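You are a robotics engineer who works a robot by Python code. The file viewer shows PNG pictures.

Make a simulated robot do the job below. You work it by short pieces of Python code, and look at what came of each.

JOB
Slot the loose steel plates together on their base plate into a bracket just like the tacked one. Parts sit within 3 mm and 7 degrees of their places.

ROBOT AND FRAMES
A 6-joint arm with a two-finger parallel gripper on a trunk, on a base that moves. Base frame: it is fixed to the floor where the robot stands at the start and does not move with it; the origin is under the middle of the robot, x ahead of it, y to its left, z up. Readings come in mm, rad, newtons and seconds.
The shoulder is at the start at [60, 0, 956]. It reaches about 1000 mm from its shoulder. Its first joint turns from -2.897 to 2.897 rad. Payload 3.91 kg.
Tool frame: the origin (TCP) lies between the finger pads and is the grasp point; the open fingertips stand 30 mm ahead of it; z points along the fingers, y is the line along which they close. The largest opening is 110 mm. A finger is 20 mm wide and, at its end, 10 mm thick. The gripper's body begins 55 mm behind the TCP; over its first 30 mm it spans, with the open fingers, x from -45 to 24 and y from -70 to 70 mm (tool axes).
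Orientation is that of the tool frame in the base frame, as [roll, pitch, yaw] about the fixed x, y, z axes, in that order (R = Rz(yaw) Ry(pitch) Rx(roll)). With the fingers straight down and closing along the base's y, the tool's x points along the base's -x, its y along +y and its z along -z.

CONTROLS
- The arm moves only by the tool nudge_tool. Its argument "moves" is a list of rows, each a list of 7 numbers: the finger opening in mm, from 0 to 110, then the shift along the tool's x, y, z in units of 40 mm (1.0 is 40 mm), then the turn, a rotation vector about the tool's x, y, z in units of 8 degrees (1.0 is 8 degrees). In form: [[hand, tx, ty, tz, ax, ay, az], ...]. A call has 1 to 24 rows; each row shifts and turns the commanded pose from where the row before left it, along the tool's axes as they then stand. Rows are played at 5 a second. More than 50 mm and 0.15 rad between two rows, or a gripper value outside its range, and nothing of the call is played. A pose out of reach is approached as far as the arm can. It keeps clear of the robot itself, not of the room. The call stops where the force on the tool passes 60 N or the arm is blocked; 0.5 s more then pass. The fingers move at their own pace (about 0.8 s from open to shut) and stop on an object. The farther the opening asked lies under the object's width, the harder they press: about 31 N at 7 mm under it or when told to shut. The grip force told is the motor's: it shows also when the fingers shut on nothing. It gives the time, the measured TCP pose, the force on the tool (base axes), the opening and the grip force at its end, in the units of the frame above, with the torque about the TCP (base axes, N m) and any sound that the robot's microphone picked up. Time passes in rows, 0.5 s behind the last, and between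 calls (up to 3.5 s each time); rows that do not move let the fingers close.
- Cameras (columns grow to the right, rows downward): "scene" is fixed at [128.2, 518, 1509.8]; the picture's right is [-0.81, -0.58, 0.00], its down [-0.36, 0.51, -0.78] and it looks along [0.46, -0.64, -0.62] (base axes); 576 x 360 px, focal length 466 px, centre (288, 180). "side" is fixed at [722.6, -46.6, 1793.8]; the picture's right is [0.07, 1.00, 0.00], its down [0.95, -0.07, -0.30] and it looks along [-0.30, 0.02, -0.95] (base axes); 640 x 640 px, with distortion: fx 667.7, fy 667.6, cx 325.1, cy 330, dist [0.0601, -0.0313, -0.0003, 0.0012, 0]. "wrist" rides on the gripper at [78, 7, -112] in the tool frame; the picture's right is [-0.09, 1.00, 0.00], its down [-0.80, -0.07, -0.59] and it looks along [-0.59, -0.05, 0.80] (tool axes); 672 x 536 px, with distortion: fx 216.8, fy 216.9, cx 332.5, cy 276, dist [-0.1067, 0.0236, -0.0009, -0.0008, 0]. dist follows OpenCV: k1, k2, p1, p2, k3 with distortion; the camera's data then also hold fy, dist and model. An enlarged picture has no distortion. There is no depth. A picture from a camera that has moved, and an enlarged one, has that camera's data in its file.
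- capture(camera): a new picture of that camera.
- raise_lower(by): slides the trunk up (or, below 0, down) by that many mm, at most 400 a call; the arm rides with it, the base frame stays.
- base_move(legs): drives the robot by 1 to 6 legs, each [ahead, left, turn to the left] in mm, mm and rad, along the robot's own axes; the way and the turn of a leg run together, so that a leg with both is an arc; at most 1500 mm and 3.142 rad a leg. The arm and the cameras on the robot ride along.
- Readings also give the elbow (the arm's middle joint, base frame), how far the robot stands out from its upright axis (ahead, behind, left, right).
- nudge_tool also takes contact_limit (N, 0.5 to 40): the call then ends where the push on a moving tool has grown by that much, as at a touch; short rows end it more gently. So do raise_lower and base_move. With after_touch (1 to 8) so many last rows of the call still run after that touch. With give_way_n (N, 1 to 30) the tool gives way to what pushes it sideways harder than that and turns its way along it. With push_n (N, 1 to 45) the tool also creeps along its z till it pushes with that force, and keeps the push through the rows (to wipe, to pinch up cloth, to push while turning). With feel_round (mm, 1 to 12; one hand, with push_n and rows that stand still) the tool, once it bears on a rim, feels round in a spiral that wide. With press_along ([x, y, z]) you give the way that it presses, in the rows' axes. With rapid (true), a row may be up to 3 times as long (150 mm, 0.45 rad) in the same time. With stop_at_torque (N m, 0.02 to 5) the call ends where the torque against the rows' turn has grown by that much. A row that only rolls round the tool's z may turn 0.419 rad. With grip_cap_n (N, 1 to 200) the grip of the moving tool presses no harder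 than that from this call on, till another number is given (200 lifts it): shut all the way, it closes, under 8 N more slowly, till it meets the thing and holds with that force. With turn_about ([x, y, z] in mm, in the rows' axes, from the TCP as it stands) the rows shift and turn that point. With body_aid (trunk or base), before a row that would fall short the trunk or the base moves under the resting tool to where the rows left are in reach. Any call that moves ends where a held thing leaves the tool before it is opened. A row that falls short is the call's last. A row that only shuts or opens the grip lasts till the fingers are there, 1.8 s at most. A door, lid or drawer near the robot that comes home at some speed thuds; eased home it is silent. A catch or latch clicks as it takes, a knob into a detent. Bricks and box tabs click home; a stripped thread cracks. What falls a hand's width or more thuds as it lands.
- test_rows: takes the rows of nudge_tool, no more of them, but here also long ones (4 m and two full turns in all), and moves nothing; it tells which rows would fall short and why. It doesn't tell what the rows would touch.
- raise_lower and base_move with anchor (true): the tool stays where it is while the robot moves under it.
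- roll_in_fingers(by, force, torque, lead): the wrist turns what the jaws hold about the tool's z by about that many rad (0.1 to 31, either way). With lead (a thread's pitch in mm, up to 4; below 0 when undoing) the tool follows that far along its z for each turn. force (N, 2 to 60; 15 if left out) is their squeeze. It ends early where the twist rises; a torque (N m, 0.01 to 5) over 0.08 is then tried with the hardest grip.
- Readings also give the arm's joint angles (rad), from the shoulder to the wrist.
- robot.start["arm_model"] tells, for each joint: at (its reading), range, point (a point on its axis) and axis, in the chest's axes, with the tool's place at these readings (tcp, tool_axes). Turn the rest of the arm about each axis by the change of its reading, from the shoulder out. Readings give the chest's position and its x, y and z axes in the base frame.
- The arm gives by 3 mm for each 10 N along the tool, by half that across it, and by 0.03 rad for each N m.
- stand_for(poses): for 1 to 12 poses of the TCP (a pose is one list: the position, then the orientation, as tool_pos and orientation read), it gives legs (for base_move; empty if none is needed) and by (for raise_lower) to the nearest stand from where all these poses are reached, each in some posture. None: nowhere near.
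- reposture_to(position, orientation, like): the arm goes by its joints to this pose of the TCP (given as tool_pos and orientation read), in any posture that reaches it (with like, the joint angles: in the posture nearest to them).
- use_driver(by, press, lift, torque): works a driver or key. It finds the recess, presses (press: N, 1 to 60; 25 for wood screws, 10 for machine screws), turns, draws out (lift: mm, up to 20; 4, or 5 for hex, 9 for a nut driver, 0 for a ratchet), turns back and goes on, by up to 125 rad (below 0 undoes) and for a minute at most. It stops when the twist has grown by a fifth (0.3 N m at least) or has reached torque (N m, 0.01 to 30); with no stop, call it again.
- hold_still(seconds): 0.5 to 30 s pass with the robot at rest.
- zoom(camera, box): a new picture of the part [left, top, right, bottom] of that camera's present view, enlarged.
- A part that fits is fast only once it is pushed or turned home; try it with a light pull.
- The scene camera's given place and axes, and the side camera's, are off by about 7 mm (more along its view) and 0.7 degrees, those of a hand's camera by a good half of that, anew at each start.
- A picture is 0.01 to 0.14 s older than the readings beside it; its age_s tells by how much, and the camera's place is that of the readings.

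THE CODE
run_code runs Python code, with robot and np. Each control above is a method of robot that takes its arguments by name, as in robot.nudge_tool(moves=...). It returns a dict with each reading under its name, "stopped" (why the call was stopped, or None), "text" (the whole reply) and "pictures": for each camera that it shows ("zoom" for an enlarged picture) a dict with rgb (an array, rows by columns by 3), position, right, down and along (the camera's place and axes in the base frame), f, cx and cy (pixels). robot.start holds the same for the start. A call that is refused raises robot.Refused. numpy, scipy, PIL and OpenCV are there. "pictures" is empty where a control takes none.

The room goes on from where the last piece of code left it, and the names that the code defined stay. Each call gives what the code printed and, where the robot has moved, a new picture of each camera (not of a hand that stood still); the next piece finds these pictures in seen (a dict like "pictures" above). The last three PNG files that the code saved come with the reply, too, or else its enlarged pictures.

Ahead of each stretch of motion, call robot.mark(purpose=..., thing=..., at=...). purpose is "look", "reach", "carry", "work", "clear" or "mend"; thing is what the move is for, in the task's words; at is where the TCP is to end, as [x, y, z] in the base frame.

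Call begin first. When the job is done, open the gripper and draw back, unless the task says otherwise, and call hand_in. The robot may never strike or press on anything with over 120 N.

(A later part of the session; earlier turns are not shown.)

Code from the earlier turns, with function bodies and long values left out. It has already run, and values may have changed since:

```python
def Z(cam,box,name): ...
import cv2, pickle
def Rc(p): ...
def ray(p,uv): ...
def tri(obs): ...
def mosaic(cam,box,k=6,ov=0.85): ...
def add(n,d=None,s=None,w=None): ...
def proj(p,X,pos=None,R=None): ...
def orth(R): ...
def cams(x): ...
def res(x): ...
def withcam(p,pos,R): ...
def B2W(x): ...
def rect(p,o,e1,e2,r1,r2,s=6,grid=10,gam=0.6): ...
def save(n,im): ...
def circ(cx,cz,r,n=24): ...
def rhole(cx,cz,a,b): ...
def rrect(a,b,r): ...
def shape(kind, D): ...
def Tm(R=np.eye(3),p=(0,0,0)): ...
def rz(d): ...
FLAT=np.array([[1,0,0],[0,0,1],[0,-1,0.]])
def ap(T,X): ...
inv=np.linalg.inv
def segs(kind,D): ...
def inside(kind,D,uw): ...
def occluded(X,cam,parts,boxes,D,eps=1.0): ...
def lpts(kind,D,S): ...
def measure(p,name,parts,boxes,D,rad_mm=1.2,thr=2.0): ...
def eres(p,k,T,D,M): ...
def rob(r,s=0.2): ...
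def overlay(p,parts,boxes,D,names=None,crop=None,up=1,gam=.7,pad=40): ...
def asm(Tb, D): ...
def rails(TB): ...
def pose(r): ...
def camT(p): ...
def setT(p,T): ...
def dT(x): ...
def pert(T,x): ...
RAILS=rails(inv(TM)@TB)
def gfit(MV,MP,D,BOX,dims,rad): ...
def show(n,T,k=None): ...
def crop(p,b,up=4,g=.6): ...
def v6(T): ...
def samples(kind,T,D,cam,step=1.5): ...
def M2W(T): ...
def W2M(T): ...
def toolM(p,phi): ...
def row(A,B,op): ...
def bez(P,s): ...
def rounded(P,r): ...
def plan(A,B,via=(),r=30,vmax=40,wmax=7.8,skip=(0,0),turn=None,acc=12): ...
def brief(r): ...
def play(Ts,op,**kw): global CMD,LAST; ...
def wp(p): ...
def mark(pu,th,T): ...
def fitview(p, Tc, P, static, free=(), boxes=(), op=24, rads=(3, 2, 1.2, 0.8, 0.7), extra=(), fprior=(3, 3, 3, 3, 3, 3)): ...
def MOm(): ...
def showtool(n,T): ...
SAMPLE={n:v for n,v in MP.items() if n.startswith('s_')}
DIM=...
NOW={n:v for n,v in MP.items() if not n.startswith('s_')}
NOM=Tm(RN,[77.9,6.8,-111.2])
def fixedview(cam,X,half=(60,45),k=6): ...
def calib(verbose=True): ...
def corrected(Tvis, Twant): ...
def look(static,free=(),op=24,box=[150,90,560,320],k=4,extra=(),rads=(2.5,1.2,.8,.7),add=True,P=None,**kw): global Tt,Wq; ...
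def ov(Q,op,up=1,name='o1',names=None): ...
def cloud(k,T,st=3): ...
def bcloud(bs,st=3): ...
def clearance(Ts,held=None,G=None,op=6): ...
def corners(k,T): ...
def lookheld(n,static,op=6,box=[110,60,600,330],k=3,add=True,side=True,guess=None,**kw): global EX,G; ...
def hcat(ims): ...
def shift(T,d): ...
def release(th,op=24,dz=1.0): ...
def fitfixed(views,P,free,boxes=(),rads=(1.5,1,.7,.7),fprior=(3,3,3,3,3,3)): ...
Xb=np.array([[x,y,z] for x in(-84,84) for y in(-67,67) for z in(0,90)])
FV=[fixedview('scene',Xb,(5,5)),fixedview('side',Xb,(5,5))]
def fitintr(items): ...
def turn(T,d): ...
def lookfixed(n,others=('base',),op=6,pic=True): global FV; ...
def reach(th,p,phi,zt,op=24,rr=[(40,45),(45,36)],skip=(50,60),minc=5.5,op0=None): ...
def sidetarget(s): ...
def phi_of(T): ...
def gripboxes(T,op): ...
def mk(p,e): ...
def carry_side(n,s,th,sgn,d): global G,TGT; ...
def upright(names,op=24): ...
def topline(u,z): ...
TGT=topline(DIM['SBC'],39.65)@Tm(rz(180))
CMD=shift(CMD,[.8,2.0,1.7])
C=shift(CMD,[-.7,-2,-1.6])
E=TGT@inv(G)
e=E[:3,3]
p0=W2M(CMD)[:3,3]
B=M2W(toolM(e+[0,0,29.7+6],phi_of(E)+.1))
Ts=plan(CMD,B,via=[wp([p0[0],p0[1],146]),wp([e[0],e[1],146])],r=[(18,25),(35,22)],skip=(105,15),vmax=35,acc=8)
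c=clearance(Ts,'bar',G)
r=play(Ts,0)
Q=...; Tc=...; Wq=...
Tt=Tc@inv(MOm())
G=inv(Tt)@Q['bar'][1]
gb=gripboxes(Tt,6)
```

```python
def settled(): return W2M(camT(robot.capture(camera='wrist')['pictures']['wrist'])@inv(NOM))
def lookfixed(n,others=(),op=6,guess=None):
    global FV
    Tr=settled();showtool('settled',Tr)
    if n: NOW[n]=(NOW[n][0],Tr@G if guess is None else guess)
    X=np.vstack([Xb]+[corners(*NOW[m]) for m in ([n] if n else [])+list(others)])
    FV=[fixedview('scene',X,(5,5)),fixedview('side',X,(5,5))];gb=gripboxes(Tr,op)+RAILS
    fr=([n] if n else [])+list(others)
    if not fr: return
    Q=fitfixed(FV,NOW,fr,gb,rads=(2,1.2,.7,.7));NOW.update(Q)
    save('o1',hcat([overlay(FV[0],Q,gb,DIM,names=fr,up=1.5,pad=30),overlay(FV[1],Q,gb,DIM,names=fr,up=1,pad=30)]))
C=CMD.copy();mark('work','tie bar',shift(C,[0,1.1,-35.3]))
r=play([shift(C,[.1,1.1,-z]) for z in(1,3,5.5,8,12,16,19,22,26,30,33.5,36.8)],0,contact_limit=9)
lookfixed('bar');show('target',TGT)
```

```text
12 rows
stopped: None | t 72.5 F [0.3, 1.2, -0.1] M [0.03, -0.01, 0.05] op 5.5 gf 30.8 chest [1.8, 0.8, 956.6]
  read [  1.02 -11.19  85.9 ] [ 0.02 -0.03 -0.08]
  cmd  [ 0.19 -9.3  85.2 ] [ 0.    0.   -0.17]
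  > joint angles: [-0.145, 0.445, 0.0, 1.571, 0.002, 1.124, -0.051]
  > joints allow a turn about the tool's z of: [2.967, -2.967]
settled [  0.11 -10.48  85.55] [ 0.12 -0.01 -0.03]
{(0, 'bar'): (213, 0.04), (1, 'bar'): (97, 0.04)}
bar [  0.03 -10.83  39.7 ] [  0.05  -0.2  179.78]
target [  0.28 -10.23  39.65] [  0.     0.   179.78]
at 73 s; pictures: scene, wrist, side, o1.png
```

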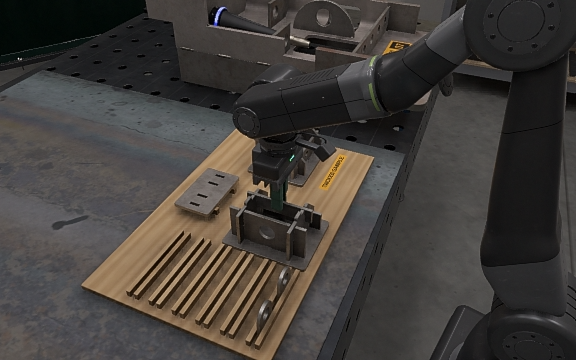

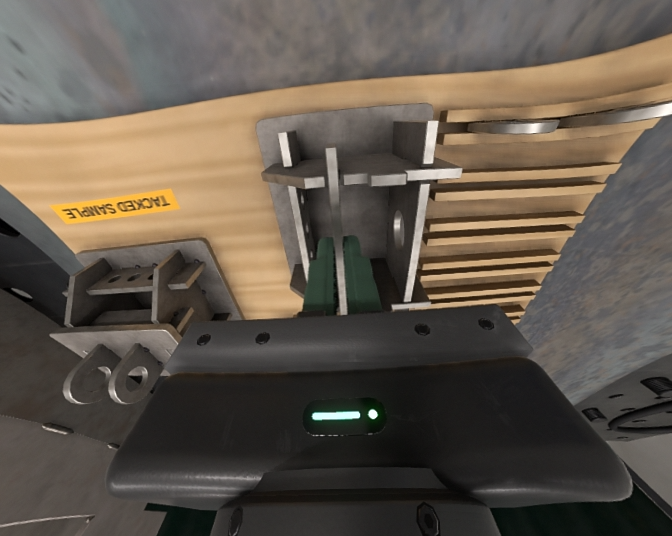

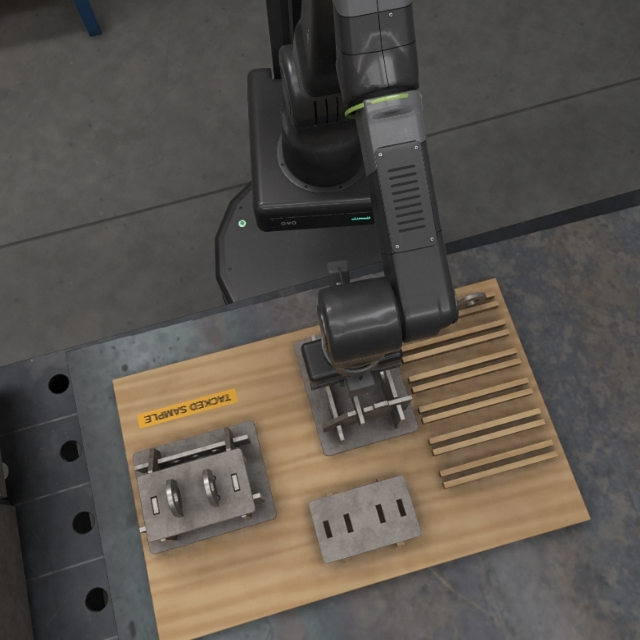

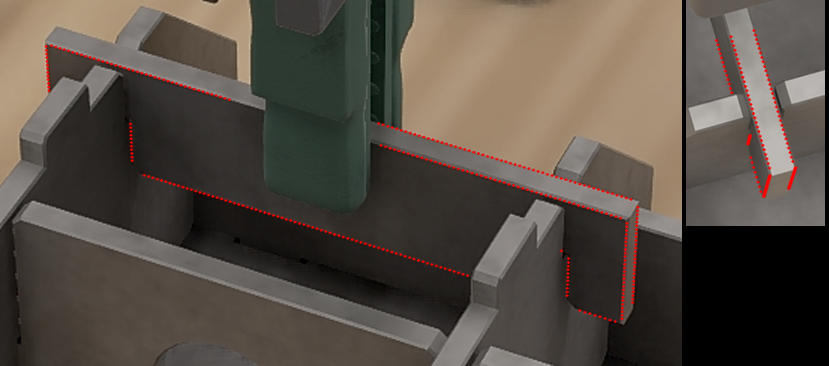

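```python
r=release('tie bar')
CMD=shift(CMD,[.3,-1.0,-.3])
p0=W2M(CMD)[:3,3];p=[174.9,-38.9,29];B=M2W(toolM(p,-90.1))
Ts=plan(CMD,B,via=[wp([p0[0],p0[1],135]),wp([p[0],p[1],135])],r=[(22,25),(45,60)],skip=(30,45),vmax=38,wmax=8.2,acc=8)
ops=list(np.clip(24+(np.arange(len(Ts))-2)*11,24,100))
c=clearance(Ts,op=ops);assert min(x[3] for x in c)>6
mark('reach','top plate',B);r=play(Ts,ops)
Q=look(['top','base','sideA','low','tall'],op=100,box=[20,60,480,330],k=3);ov(Q,100,.6,'o2',['top','base','sideA','low','tall'])
lookfixed(None,op=100)
```

```text
3 rows
stopped: None | t 73.7 F [0.2, -0.7, -0.9] M [-0.01, 0.02, 0.01] op 24.3 gf 0.1 chest [1.9, 0.6, 956.5]
  read [  1.24 -11.14  86.5 ] [ 0.02 -0.03 -0.08]
  cmd  [ 0.19 -9.3  86.2 ] [ 0.    0.   -0.17]
  > mean force: [0.12, -0.05, -0.05]
  > joint angles: [-0.145, 0.445, 0.0, 1.571, 0.0, 1.126, -0.051]
  > joints allow a turn about the tool's z of: [2.967, -2.967]
((0, -10, 92), 0, None, 8.5)
((0, -10, 107), 0, None, 10.9)
((4, -11, 126), -5, None, 27.6)
((21, -14, 135), -12, None, 28.3)
((40, -17, 135), -20, None, 27.1)
((60, -20, 135), -28, None, 29.4)
((80, -23, 135), -36, None, 39.3)
((99, -27, 135), -44, None, 42.5)
((119, -30, 135), -52, None, 48.6)
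((139, -33, 134), -59, None, 52.7)
((157, -36, 127), -67, None, 54.5)
((169, -38, 111), -75, None, 51.6)
((174, -39, 92), -83, None, 42.6)
((175, -39, 72), -90, None, 29.2)
((175, -39, 50), -90, None, 11.6)
((175, -39, 36), -90, None, 10.5)
((175, -39, 29), -90, None, 10.5)
17 rows
stopped: None | t 77.6 F [0.1, -0.7, 0.0] M [0.0, 0.0, 0.01] op 99.3 gf 0.0 chest [2.3, 0.5, 955.7]
  read [174.85 -39.05  28.76] [ -0.18  -0.13 -89.65]
  cmd  [174.9 -38.9  29. ] [  0.    0.  -90.1]
  > joint angles: [-0.115, 0.873, 0.0, 1.023, -0.002, 1.246, 1.482]
  > joints allow a turn about the tool's z of: [1.396, -4.363]
{('w', 'top'): (359, 0.13), ('w', 'base'): (215, 0.1), ('w', 'sideA'): (217, 0.35), ('w', 'low'): (116, 0.1), ('w', 'tall'): (77, 0.1)}
vis  [174.77 -39.74  28.43] [ -0.1    0.09 -89.58]
read [174.01 -39.63  28.15] [ -0.2   -0.14 -89.5 ]
cmd  [174.9 -38.9  29. ] [  0.    0.  -90.1]
settled [174.01 -39.63  28.15] [ -0.2   -0.14 -89.5 ]
at 78 s; pictures: scene, wrist, side, o2.png
```

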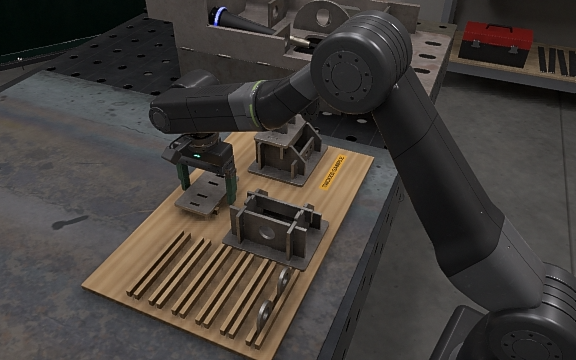

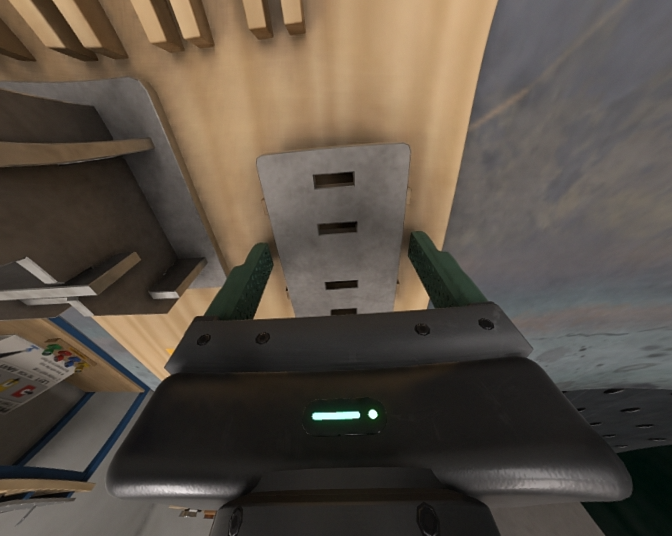

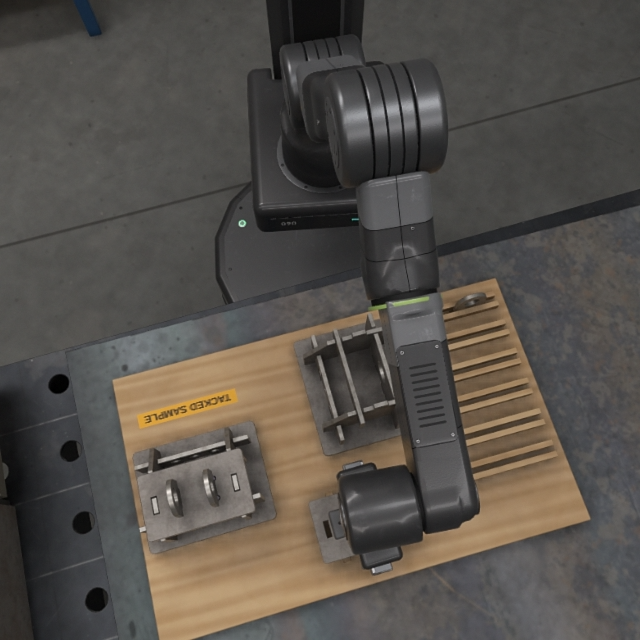

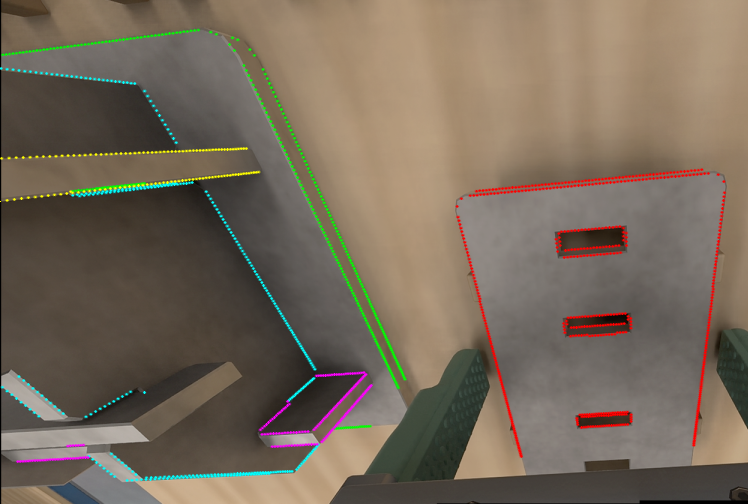

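```python
def maskdark(v,thr=58):
    g=cv2.GaussianBlur(v['rgb'].mean(2).astype(np.float32),(0,0),3)<thr
    g=cv2.morphologyEx(g.astype(np.uint8),cv2.MORPH_OPEN,np.ones((41,41),np.uint8));g=cv2.dilate(g,np.ones((25,25),np.uint8))
    q=dict(v);q['rgb']=v['rgb']*(1-g[...,None]);return q
FV=[FV[0],maskdark(FV[1])]
upright(['low','tall','sideA','sideB'],100)
save('o1',hcat([overlay(v,NOW,[],DIM,names=['sideA','sideB','bar'],up=u,pad=30) for v,u in zip(FV,(1.5,1))]))
TGT=topline(DIM['STC'],73.25)@Tm(rz(180)@FLAT);show('target',TGT,'top')
r=play([shift(CMD,[0,.5,0])]*3,60);assert 74<r['opening']<82 and r['grasp_force']>20
Q=look(['base','low','tall'],['top'],op=79,box=[20,60,480,330],k=3,add=False,extra=[fixedview('scene',corners(*NOW['top']),(8,8)),fixedview('side',corners(*NOW['top']),(8,8))]);NOW['top']=Q['top']
G=inv(Tt)@NOW['top'][1];print(G)
E=TGT@inv(G);e=E[:3,3];p0=W2M(CMD)[:3,3];showtool('tool',E)
B=M2W(toolM(e+[0,0,7.7+7],phi_of(E)+.1))
Ts=plan(CMD,B,via=[wp([p0[0],p0[1],130]),wp([e[0],e[1],130])],r=[(25,25),(35,20)],skip=(85,18),vmax=30,acc=7)
c=clearance(Ts,'top',G,op=79)
```

```text
{(0, 'low'): (114, 0.09), (0, 'tall'): (406, 0.07), (0, 'sideA'): (251, 0.13), (0, 'sideB'): (259, 0.09), (1, 'low'): (252, 0.03), (1, 'tall'): (130, 0.03), (1, 'sideA'): (122, 0.26), (1, 'sideB'): (92, 0.11)}
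low [  0.31 -39.79   0.  ] [  0.     0.   179.88]
tall [ 0.17 39.32  0.  ] [ 0.  -0.  -0.1]
sideA [49.47 -0.72 -0.42] [  0.    -0.   -90.13]
sideB [-48.92  -0.53  -0.42] [  0.    -0.   -90.08]
span 98.41047267322809
target [ 0.31 17.26 73.25] [  0.     0.   179.89]
3 rows
stopped: None | t 78.7 F [-2.5, 0.0, 1.2] M [0.14, -0.21, 0.04] op 79.6 gf 30.7 chest [2.2, 0.5, 955.7]
  read [175.3  -38.33  27.47] [ -0.29  -0.07 -90.34]
  cmd  [174.9 -38.4  29. ] [  0.    0.  -90.1]
  > mean force: [0.02, -0.25, 0.41]
  > joint angles: [-0.115, 0.873, 0.0, 1.025, -0.002, 1.248, 1.492]
  > joints allow a turn about the tool's z of: [1.396, -4.363]
{('w', 'base'): (218, 0.07), ('w', 'low'): (115, 0.07), ('w', 'tall'): (77, 0.14), ('w', 'top'): (351, 0.11), (0, 'top'): (364, 0.06), (1, 'top'): (73, 0.03)}
vis  [174.36 -39.26  28.07] [ -0.2    0.12 -90.05]
read [174.85 -38.19  27.9 ] [ -0.31  -0.08 -89.96]
cmd  [174.9 -38.4  29. ] [  0.    0.  -90.1]
top [174.24 -38.88   9.85] [-0.12  0.06 89.93]
[[ 1.    -0.003  0.     0.334]
 [ 0.     0.005 -1.    -0.06 ]
 [ 0.003  1.     0.005 18.217]
 [ 0.     0.     0.     1.   ]]
tool [ 0.7  17.42 91.47] [-0.31  0.19 -0.09]
((175, -38, 35), -90, 6.7, 18.6)
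((175, -38, 49), -90, 20.6, 22.2)
((175, -38, 70), -90, 41.9, 38.3)
((175, -38, 98), -90, 58.5, 56.0)
((171, -37, 120), -86, 62.6, 60.0)
((159, -33, 129), -78, 52.4, 53.8)
((144, -28, 130), -71, 43.1, 45.2)
((129, -24, 130), -63, 33.0, 40.1)
((113, -19, 130), -55, 30.4, 34.6)
((98, -14, 130), -47, 30.6, 31.5)
((83, -9, 130), -40, 30.6, 30.2)
((68, -4, 130), -32, 30.8, 30.1)
((52, 1, 130), -24, 30.8, 27.9)
((37, 6, 130), -17, 30.9, 27.4)
((22, 11, 129), -9, 29.7, 29.4)
((7, 15, 124), -1, 24.7, 26.2)
((1, 17, 112), 0, 13.1, 15.0)
((1, 17, 106), 0, 6.8, 10.4)
at 79 s; pictures: scene, wrist, side, o1.png
```

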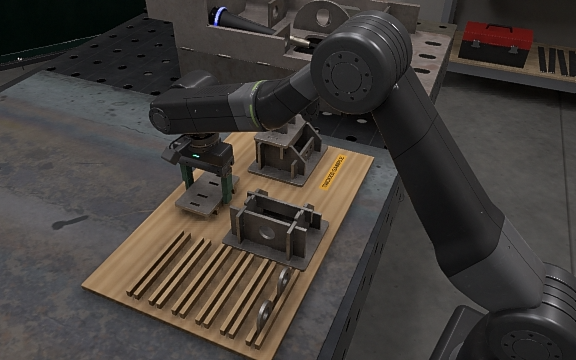

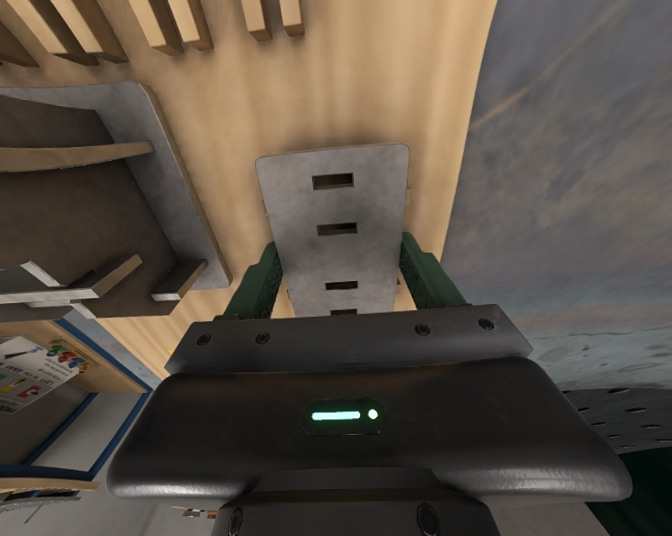

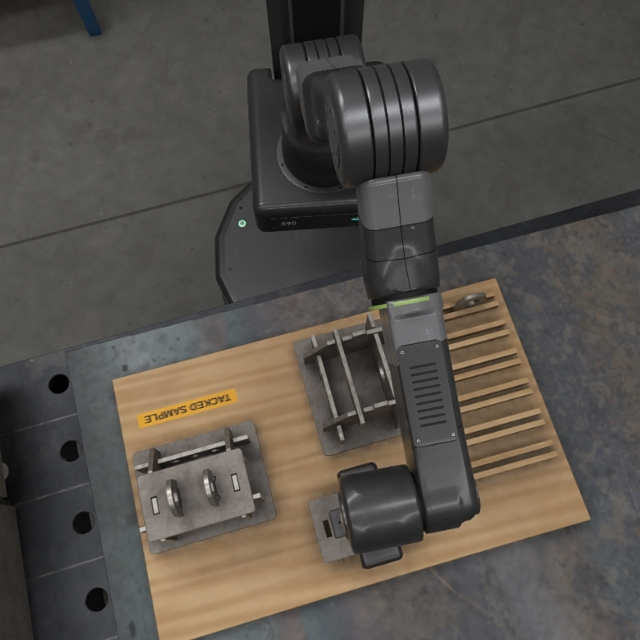

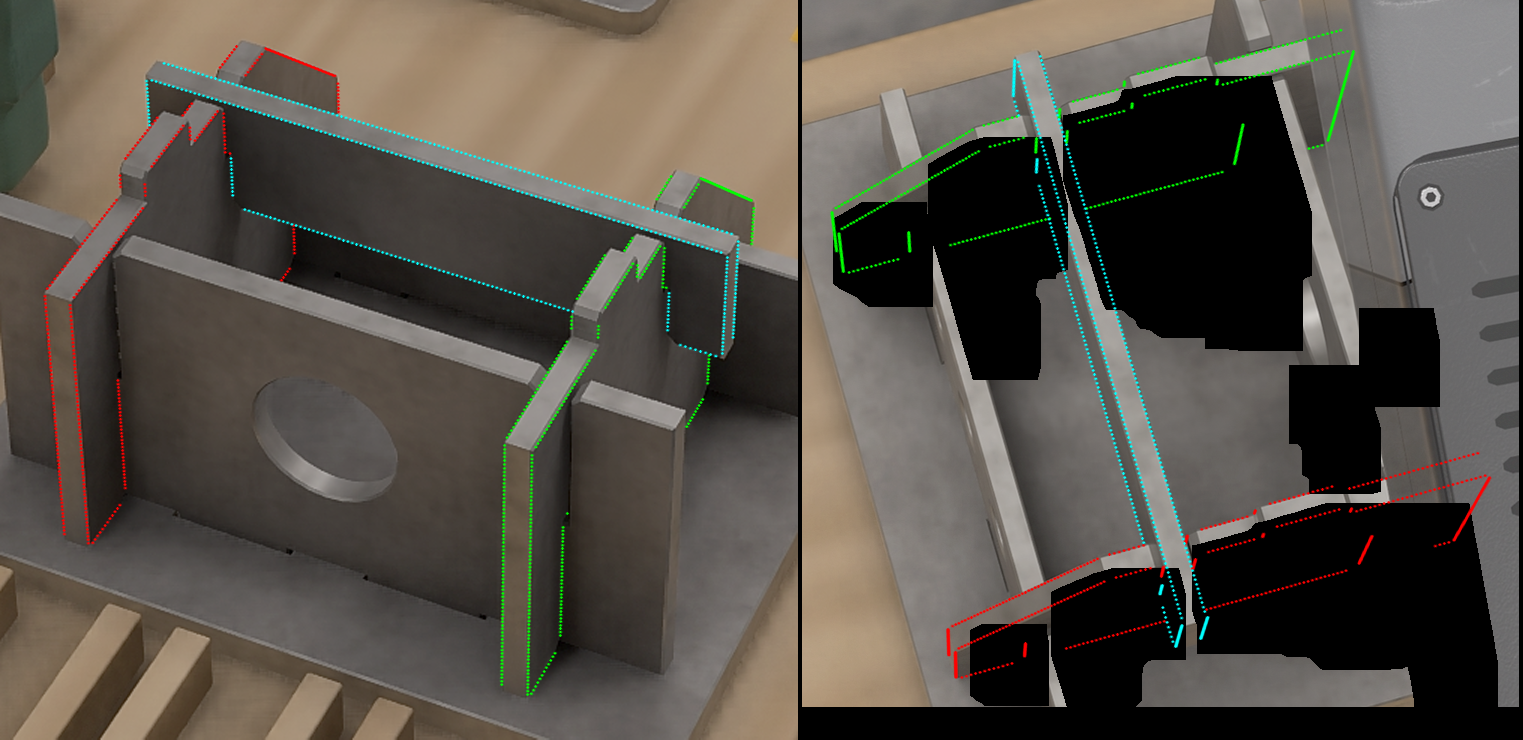

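```python
mark('carry','top plate',M2W(E));r=play(Ts,60)
lookfixed('top',op=79);show('target',TGT,'top')
Q=look(['base','low','tall','sideB','lugA','lugB','s_base','s_low','s_sideB','s_top'],['top'],op=79,box=[60,90,600,330],k=4,P={**NOW,**SAMPLE},extra=FV,rads=(1.5,1,.7));ov(Q,79,1,'o2',['top','sideB'])
```

```text
18 rows
stopped: None | t 82.7 F [-0.2, -1.1, -6.3] M [0.0, 0.02, 0.0] op 79.7 gf 30.7 chest [1.0, 0.2, 955.7]
  read [ -0.63  16.42 104.32] [ 0.08  0.14 -0.03]
  cmd  [  0.7   17.42 106.17] [0.   0.   0.01]
  > joint angles: [-0.209, 0.408, 0.0, 1.559, 0.002, 1.176, 0.01]
  > joints allow a turn about the tool's z of: [2.967, -2.967]
settled [  0.08  16.97 104.09] [0.03 0.12 0.19]
{(0, 'top'): (363, 0.06), (1, 'top'): (209, 0.1)}
top [ 0.01 16.31 87.31] [  -0.23   -0.05 -179.72]
target [ 0.31 17.26 73.25] [  0.     0.   179.89]
{('w', 'base'): (159, 0.08), ('w', 'low'): (113, 0.08), ('w', 'tall'): (107, 0.24), ('w', 'sideB'): (82, 0.25), ('w', 'lugA'): (113, 0.22), ('w', 'lugB'): (111, 0.23), ('w', 's_base'): (297, 0.1), ('w', 's_low'): (276, 0.07), ('w', 's_sideB'): (171, 0.1), ('w', 's_top'): (147, 0.08), ('w', 'top'): (348, 0.1), (0, 'top'): (370, 0.05), (1, 'top'): (209, 0.13)}
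vis  [  0.32  16.4  105.58] [0.07 0.1  0.2 ]
read [  0.08  16.97 104.09] [0.03 0.12 0.19]
cmd  [  0.7   17.42 106.17] [0.   0.   0.01]
top [-0.05 16.41 87.42] [  -0.25   -0.13 -179.79]
at 83 s; pictures: scene, wrist, side, o1.png, o2.png
```

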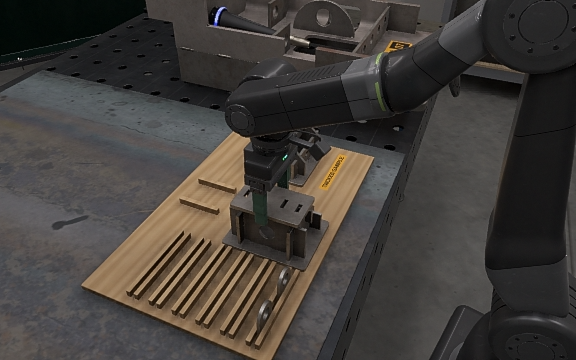

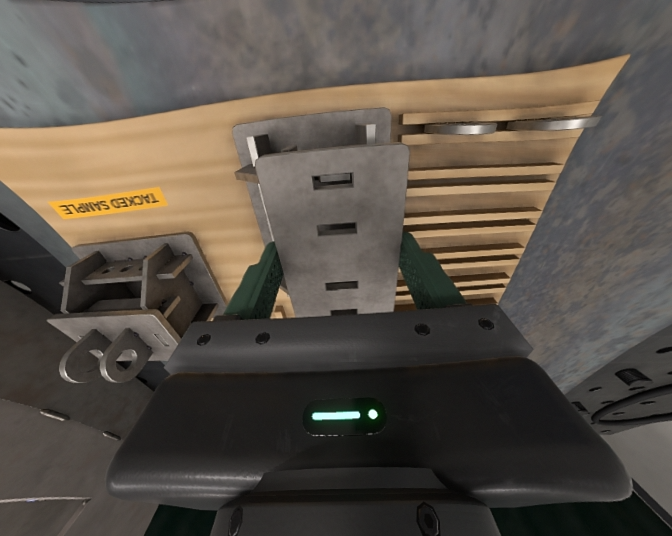

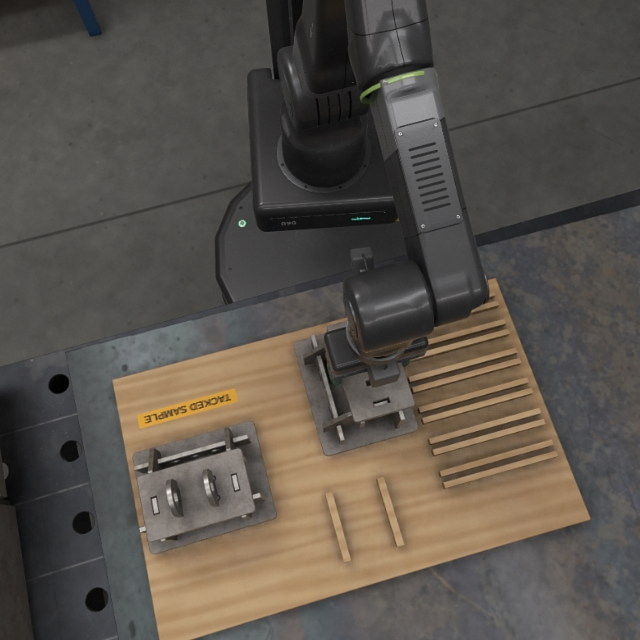

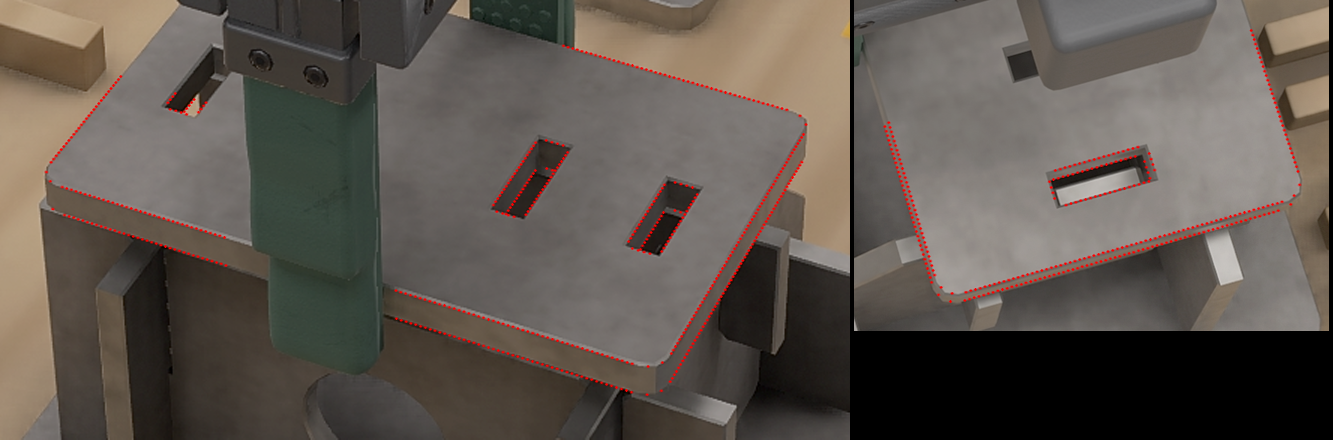

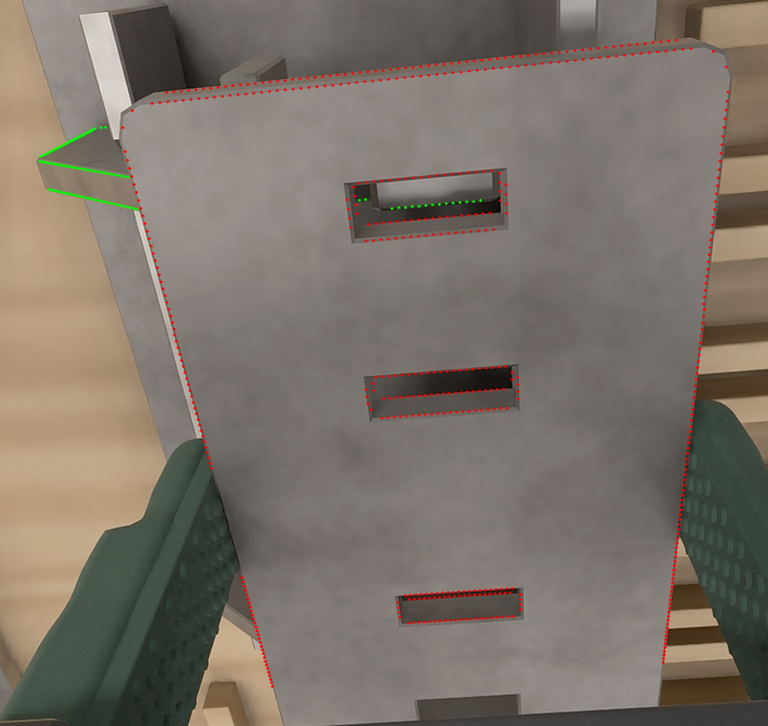

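```python
G=inv(Tt)@Q['top'][1];C=CMD.copy();mark('work','top plate',shift(C,[.3,.7,-14.1]))
r=play([turn(shift(C,[.2,.7,-z]),-.3) for z in(1.5,3.3,4.7)],60)
lookfixed('top',op=79,guess=Tm(p=[.2,.7,-4.7])@Q['top'][1]);show('target',TGT,'top')
```

```text
3 rows
stopped: None | t 83.6 F [-0.3, 0.4, -6.8] M [0.01, 0.01, -0.03] op 79.7 gf 31.1 chest [1.0, 0.2, 955.7]
  read [  0.59  19.51 101.15] [ 0.08  0.08 -0.03]
  cmd  [  0.9   18.12 101.47] [-0.   -0.   -0.29]
  > joint angles: [-0.213, 0.414, 0.0, 1.562, 0.002, 1.166, 0.014]
  > joints allow a turn about the tool's z of: [2.967, -2.967]
settled [  0.23  19.2  101.6 ] [-0.04  0.14  0.1 ]
{(0, 'top'): (360, 0.05), (1, 'top'): (210, 0.11)}
top [ 0.61 18.16 83.85] [  -0.24    0.04 -179.75]
target [ 0.31 17.26 73.25] [  0.     0.   179.89]
at 84 s; pictures: scene, wrist, side, o1.png
```

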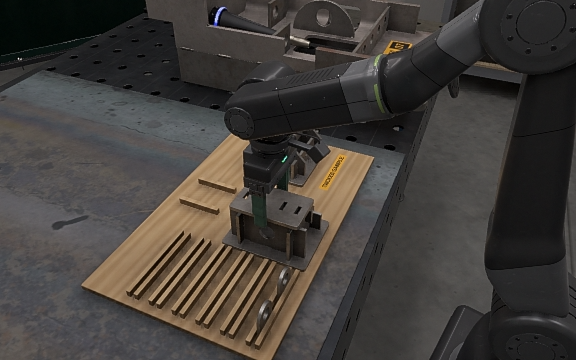

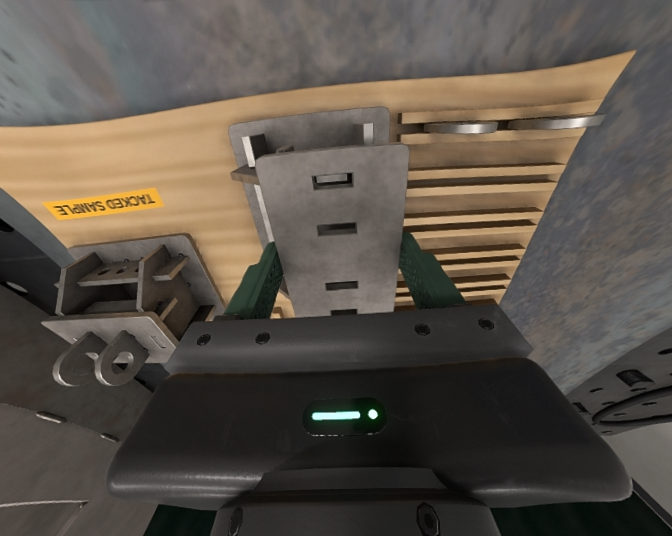

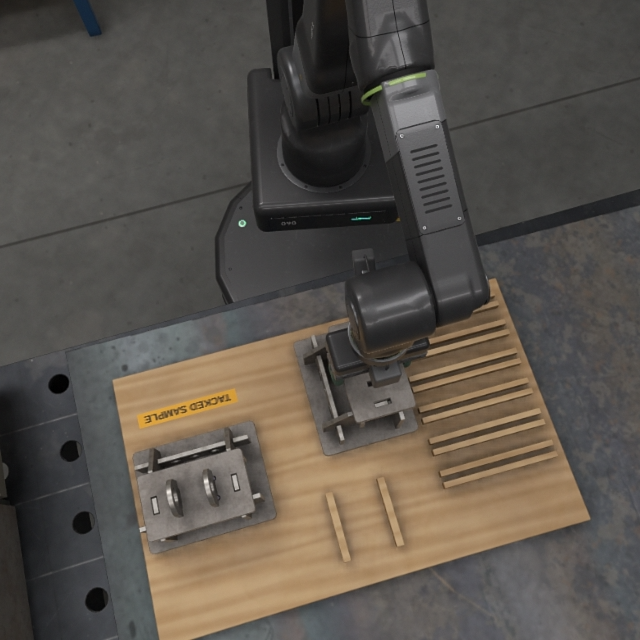

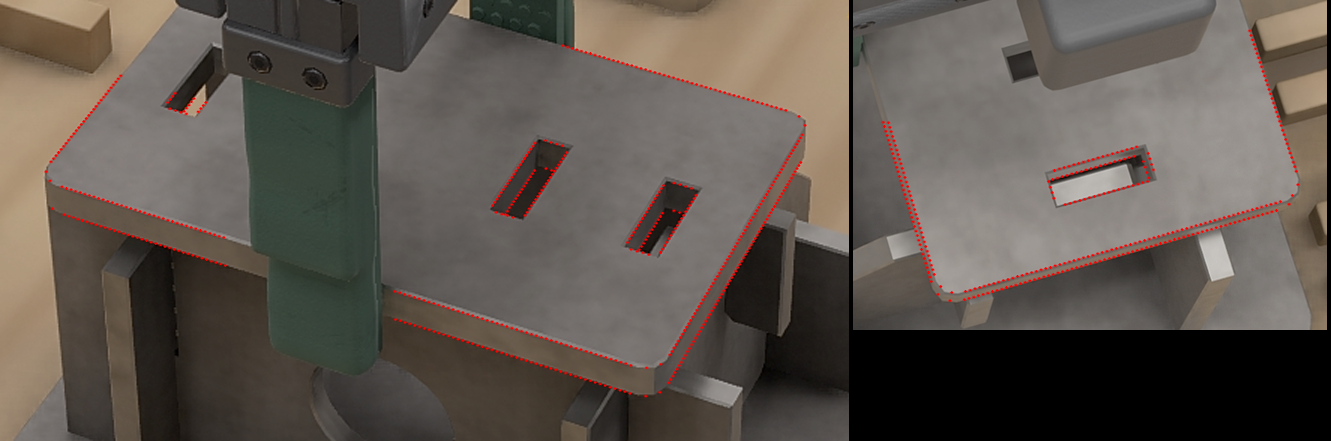

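```python
C=CMD.copy()
r=play([turn(shift(C,[-.25,-.5,-z]),-.15) for z in(1,2.2,3.4,4.8,6.5,8.5,10.3,11.8)],60,contact_limit=12)
lookfixed('top',op=79);show('target',TGT,'top')
```

```text
8 rows
stopped: None | t 85.6 F [-0.5, 1.9, -1.3] M [-0.09, -0.05, -0.02] op 79.7 gf 30.4 chest [0.8, 0.4, 955.8]
  read [ 1.19 16.45 91.74] [-0.28 -0.03 -0.2 ]
  cmd  [ 0.65 17.62 89.67] [-0.   -0.   -0.44]
  > joint angles: [-0.209, 0.428, 0.0, 1.578, -0.003, 1.134, 0.017]
  > joints allow a turn about the tool's z of: [2.967, -2.967]
settled [-0.23 17.66 90.84] [-0.25 -0.09 -0.12]
{(0, 'top'): (344, 0.06), (1, 'top'): (193, 0.11)}
top [ 0.48 16.56 73.2 ] [  -0.06    0.19 -179.87]
target [ 0.31 17.26 73.25] [  0.     0.   179.89]
at 86 s; pictures: scene, wrist, side, o1.png
```

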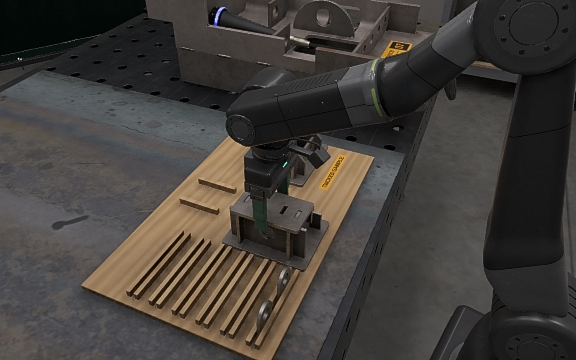

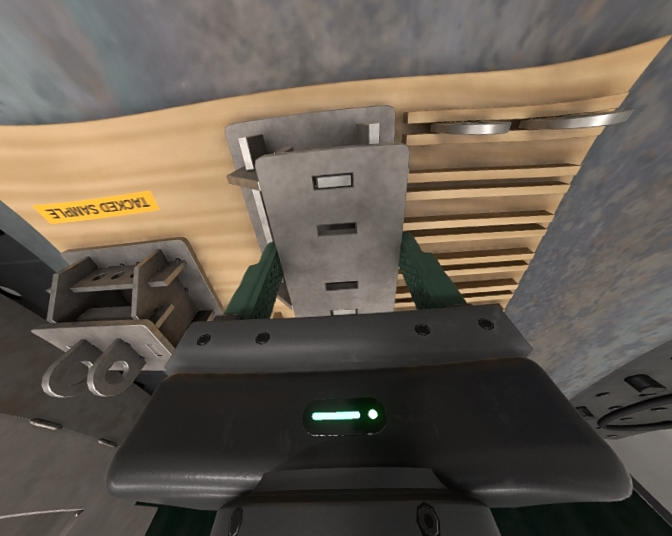

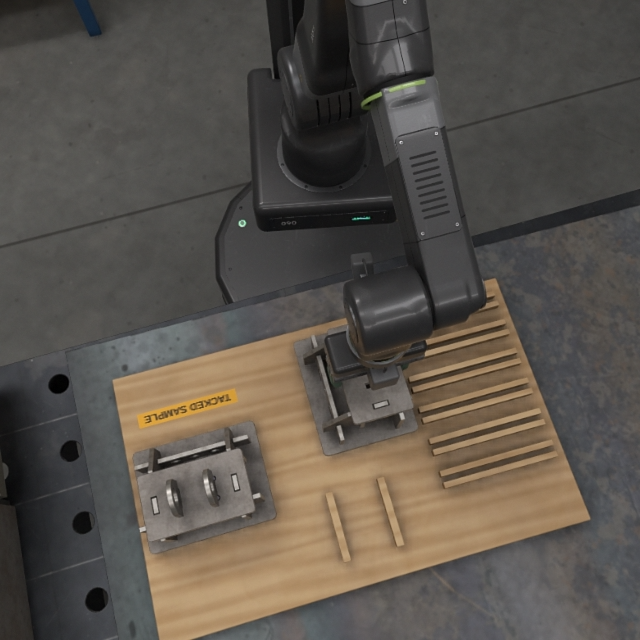

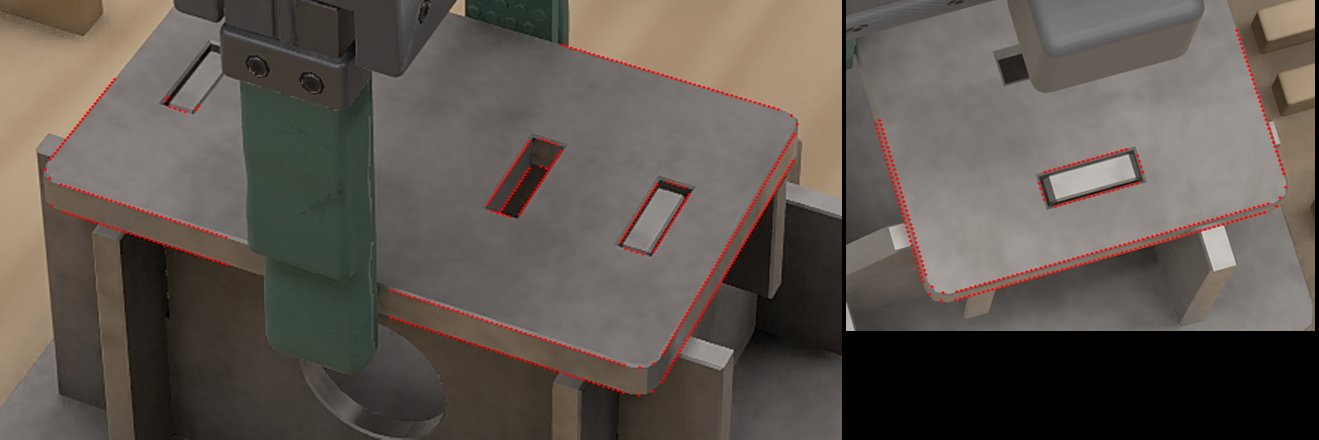

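```python
r=release('top plate',op=98)
CMD=shift(CMD,[0,-.3,.3])
p0=W2M(CMD)[:3,3];p=[-67.55,117.3,39];B=M2W(toolM(p,-90.2))
Ts=plan(CMD,B,via=[wp([p0[0],p0[1],135]),wp([p[0],p[1],135])],r=[(18,20),(35,45)],skip=(32,45),vmax=38,wmax=8.2,acc=8)
ops=list(np.clip(98-(np.arange(len(Ts))-3)*11,24,98))
c=clearance(Ts,op=ops);assert min(x[3] for x in c[:-1])>6 and c[-1][3]>2
mark('reach','first lug',B);r=play(Ts,ops)
def lookpick(n):
    # tool seen against the lug and the rack, in the scene camera too
    s=fixedview('scene',corners(*NOW[n]),(20,14));T=settled();showtool('settled',T)
    im=overlay(s,NOW,RAILS+gripboxes(T,24),DIM,names=[n],crop=[0,0,s['rgb'].shape[1],s['rgb'].shape[0]],up=2)
    for x in(-9.7,9.7):
        for y in(-12.8,12.8): u=proj(s,ap(T,[x,y,29.6]))*2;cv2.circle(im,(int(u[0]),int(u[1])),2,(255,255,0),-1)
    save('o1',im)
lookpick('lugA')
```

```text
3 rows
stopped: None | t 87.7 F [-0.4, 0.2, -0.6] M [0.0, 0.01, 0.0] op 97.8 gf 0.0 chest [0.7, 0.2, 955.7]
  read [ 0.61 18.09 90.06] [-0.28  0.03 -0.2 ]
  cmd  [ 0.65 17.62 90.67] [-0.   -0.   -0.44]
  > mean force: [-0.35, 0.02, 0.08]
  > joint angles: [-0.211, 0.428, 0.0, 1.58, -0.003, 1.133, 0.019]
  > joints allow a turn about the tool's z of: [2.967, -2.967]
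((1, 17, 97), 0, None, 8.6)
((1, 17, 112), 0, None, 9.5)
((-1, 20, 129), -4, None, 21.4)
((-8, 30, 135), -12, None, 26.6)
((-16, 42, 135), -20, None, 26.9)
((-24, 54, 135), -28, None, 26.9)
((-32, 66, 135), -36, None, 26.9)
((-40, 78, 135), -43, None, 26.9)
((-49, 89, 135), -51, None, 27.7)
((-56, 101, 132), -59, None, 34.7)
((-63, 110, 124), -67, None, 42.6)
((-66, 115, 111), -75, None, 35.9)
((-67, 117, 97), -83, None, 23.2)
((-68, 117, 82), -90, None, 11.0)
((-68, 117, 60), -90, None, 9.0)
((-68, 117, 45), -90, None, 8.9)
((-68, 117, 39), -90, None, 3.2)
17 rows
stopped: None | t 91.4 F [0.2, -0.3, 0.1] M [0.03, -0.02, 0.03] op 23.9 gf 0.0 chest [-0.3, 0.3, 955.1]
  read [-70.54 117.23  38.65] [ -0.12  -0.13 -89.93]
  cmd  [-67.55 117.3   39.  ] [  0.    0.  -90.2]
  > joint angles: [-0.485, 0.368, 0.0, 1.848, -0.002, 0.925, 1.859]
  > joints allow a turn about the tool's z of: [1.047, -4.887]
settled [-68.55 116.99  39.96] [ -0.1   -0.18 -89.91]
at 91 s; pictures: scene, wrist, side, o1.png
```

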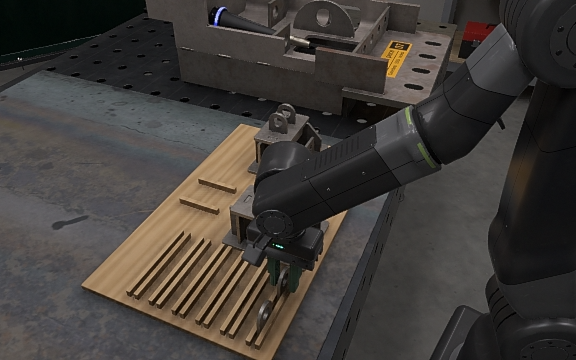

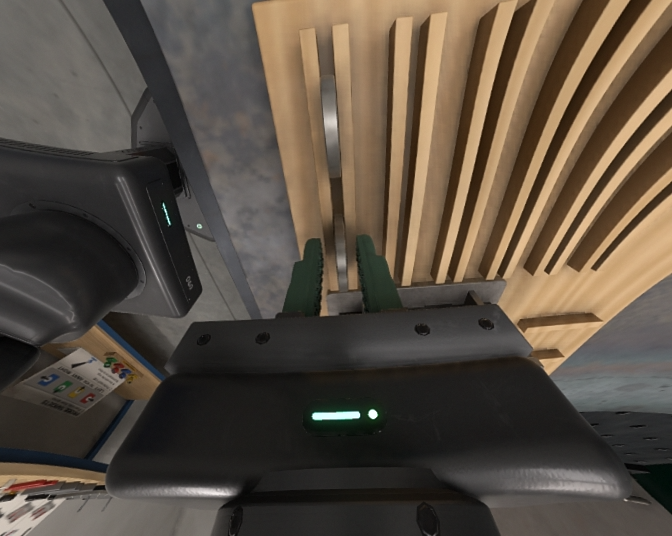

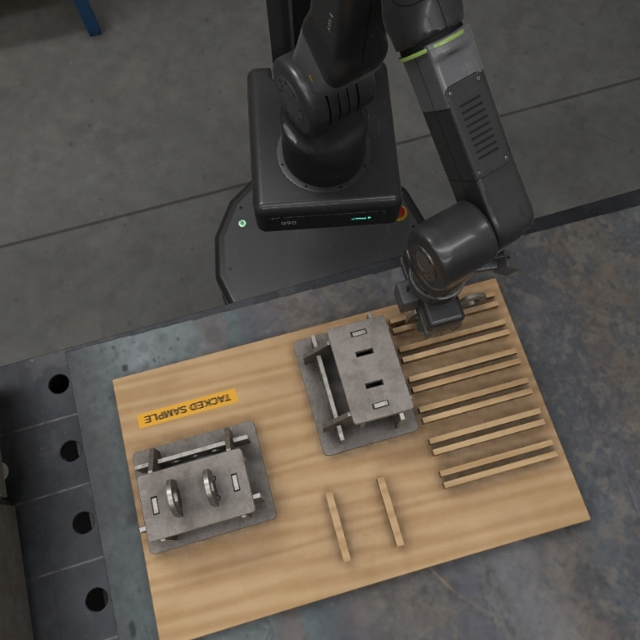

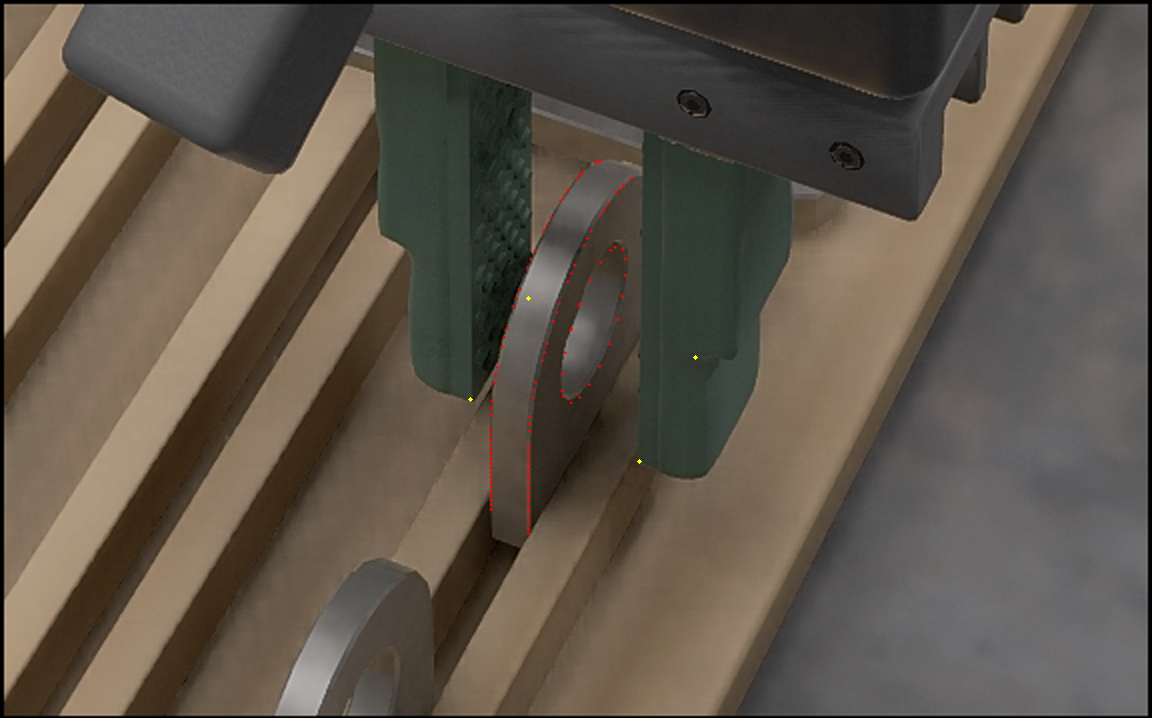

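```python
def fittop():
    T=NOW['top'][1];y=np.degrees(np.arctan2(T[1,0],T[0,0]));NOW['top']=('top',Tm(rz(y)@FLAT,[T[0,3],T[1,3],73.22]))
    v=fixedview('side',corners(*NOW['top']),(8,8));NOW.update(fitfixed([v],NOW,['top'],gripboxes(settled(),24),fprior=(3,.01,3,.01,3,.01)))
def carry_lug(n,s,th,d,zt=150):
    global G,TGT
    fittop();T=NOW['top'][1];c=max([ap(T,[k*DIM['TLX'],0,0]) for k in(-1,1)],key=lambda p:s*p[0])
    TGT=Tm(rz(np.degrees(np.arctan2(T[1,0],T[0,0]))-90),[c[0],c[1],77.33]);show('target',TGT)
    r=play([shift(CMD,d)]*3,0);assert 4<r['opening']<8 and r['grasp_force']>20
    G=inv(settled())@NOW[n][1];G[1,3]=-.1;print(G[:3,3])
    E=TGT@inv(G);e=E[:3,3];p0=W2M(CMD)[:3,3];showtool('tool',E)
    B=M2W(toolM(e+[0,0,7+5],phi_of(W2M(CMD))))
    Ts=plan(CMD,B,via=[wp([p0[0],p0[1],zt]),wp([e[0],e[1],zt])],r=[(30,35),(30,19)],vmax=35,acc=7)
    c=clearance(Ts,n,G);assert min(x[2] for x in c[2:-2])>11 and min(x[3] for x in c[1:])>10
    mark('carry',th,M2W(E));return play(Ts,0)
def looklug(n,static,guess=None):
    global G,FV,Wq,Tt
    T=settled();NOW[n]=('lug',T@G);X=corners(*NOW[n])
    FV=[fixedview('scene',X,(14,14)),fixedview('side',X,(14,14))]
    look(static,[],op=6,box=[240,90,470,320],k=5,add=False);NOW[n]=('lug',Tt@G)
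    Wq,Tc,Q=fitview(Wq,camT(Wq),NOW,static,[n],boxes=RAILS,op=6,rads=(1.5,1,.7),extra=FV,fprior=(2,1,2,.3,1,.3))
    NOW[n]=Q[n];Tt=Tc@inv(MOm());G=inv(Tt)@Q[n][1];show(n,Q[n][1]);show('target',TGT);print('G',G[:3,3],'tab',ap(Q[n][1],[0,0,-7]))
    gb=gripboxes(Tt,6);save('o1',hcat([overlay(FV[0],NOW,gb,DIM,names=[n],up=2.5,pad=60),overlay(FV[1],NOW,gb,DIM,names=[n,'top'],up=1),overlay(Wq,NOW,gb[:7],DIM,names=[n,'top'],up=1)]))
r=carry_lug('lugA',1,'first lug',[.7,0,-.5])
looklug('lugA',['top','base','tall','sideA','sideB','low'])
```

```text
{(0, 'top'): (541, 0.09)}
top [ 0.44 16.56 73.22] [  0.     0.   179.91]
target [22.13 16.53 77.33] [ 0.    0.   89.91]
3 rows
stopped: None | t 92.6 F [-1.0, 1.2, -1.0] M [0.01, -0.02, -0.04] op 5.9 gf 31.0 chest [-0.2, 0.3, 955.1]
  read [-67.35 117.    38.75] [ -0.23  -0.13 -89.93]
  cmd  [-66.85 117.3   38.5 ] [  0.    0.  -90.2]
  > mean force: [-0.04, 0.22, -0.16]
  > joint angles: [-0.483, 0.372, 0.0, 1.845, -0.002, 0.927, 1.857]
  > joints allow a turn about the tool's z of: [1.047, -4.712]
[-0.068 -0.1   40.885]
tool [ 22.32  16.67 118.21] [ -0.12  -0.11 -89.96]
((-67, 117, 44), -90, 0.6, 8.0)
((-67, 117, 56), -90, 3.4, 20.3)
((-67, 117, 74), -90, 21.8, 38.7)
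((-67, 117, 99), -90, 38.8, 47.5)
((-66, 117, 129), -90, 40.3, 53.7)
((-52, 100, 149), -90, 38.0, 52.4)
((-31, 76, 150), -90, 27.2, 42.7)
((-10, 54, 150), -90, 24.9, 41.8)
((6, 35, 150), -90, 24.7, 41.6)
((17, 22, 145), -90, 20.1, 37.0)
((22, 17, 135), -90, 10.3, 27.2)
((22, 17, 130), -90, 5.1, 22.0)
12 rows
stopped: None | t 95.3 F [-0.4, 0.5, -0.6] M [0.0, 0.0, 0.0] op 5.9 gf 31.1 chest [0.2, 0.1, 955.1]
  read [ 23.36  17.09 128.78] [ -0.23  -0.13 -89.93]
  cmd  [ 22.32  16.67 130.21] [  0.    0.  -90.2]
  > joint angles: [-0.209, 0.429, 0.0, 1.454, -0.002, 1.26, 1.583]
  > joints allow a turn about the tool's z of: [1.396, -4.538]
{('w', 'top'): (373, 0.09), ('w', 'base'): (264, 0.09), ('w', 'tall'): (62, 0.04), ('w', 'sideA'): (79, 0.39), ('w', 'sideB'): (168, 0.16)}
vis  [ 22.07  16.21 130.62] [  0.05  -0.05 -89.87]
read [ 22.43  16.29 130.15] [ -0.25  -0.06 -89.96]
cmd  [ 22.32  16.67 130.21] [  0.    0.  -90.2]
{('w', 'top'): (370, 0.1), ('w', 'base'): (264, 0.09), ('w', 'tall'): (62, 0.04), ('w', 'sideA'): (79, 0.38), ('w', 'sideB'): (168, 0.16), ('w', 'lugA'): (54, 0.03), (0, 'lugA'): (60, 0.15)}
lugA [22.18 17.54 91.43] [-0.16  0.01 89.96]
target [22.13 16.53 77.33] [ 0.    0.   89.91]
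G [ 1.362  0.07  39.184] tab [22.201 17.541 84.431]
at 95 s; pictures: scene, wrist, side, o1.png
```

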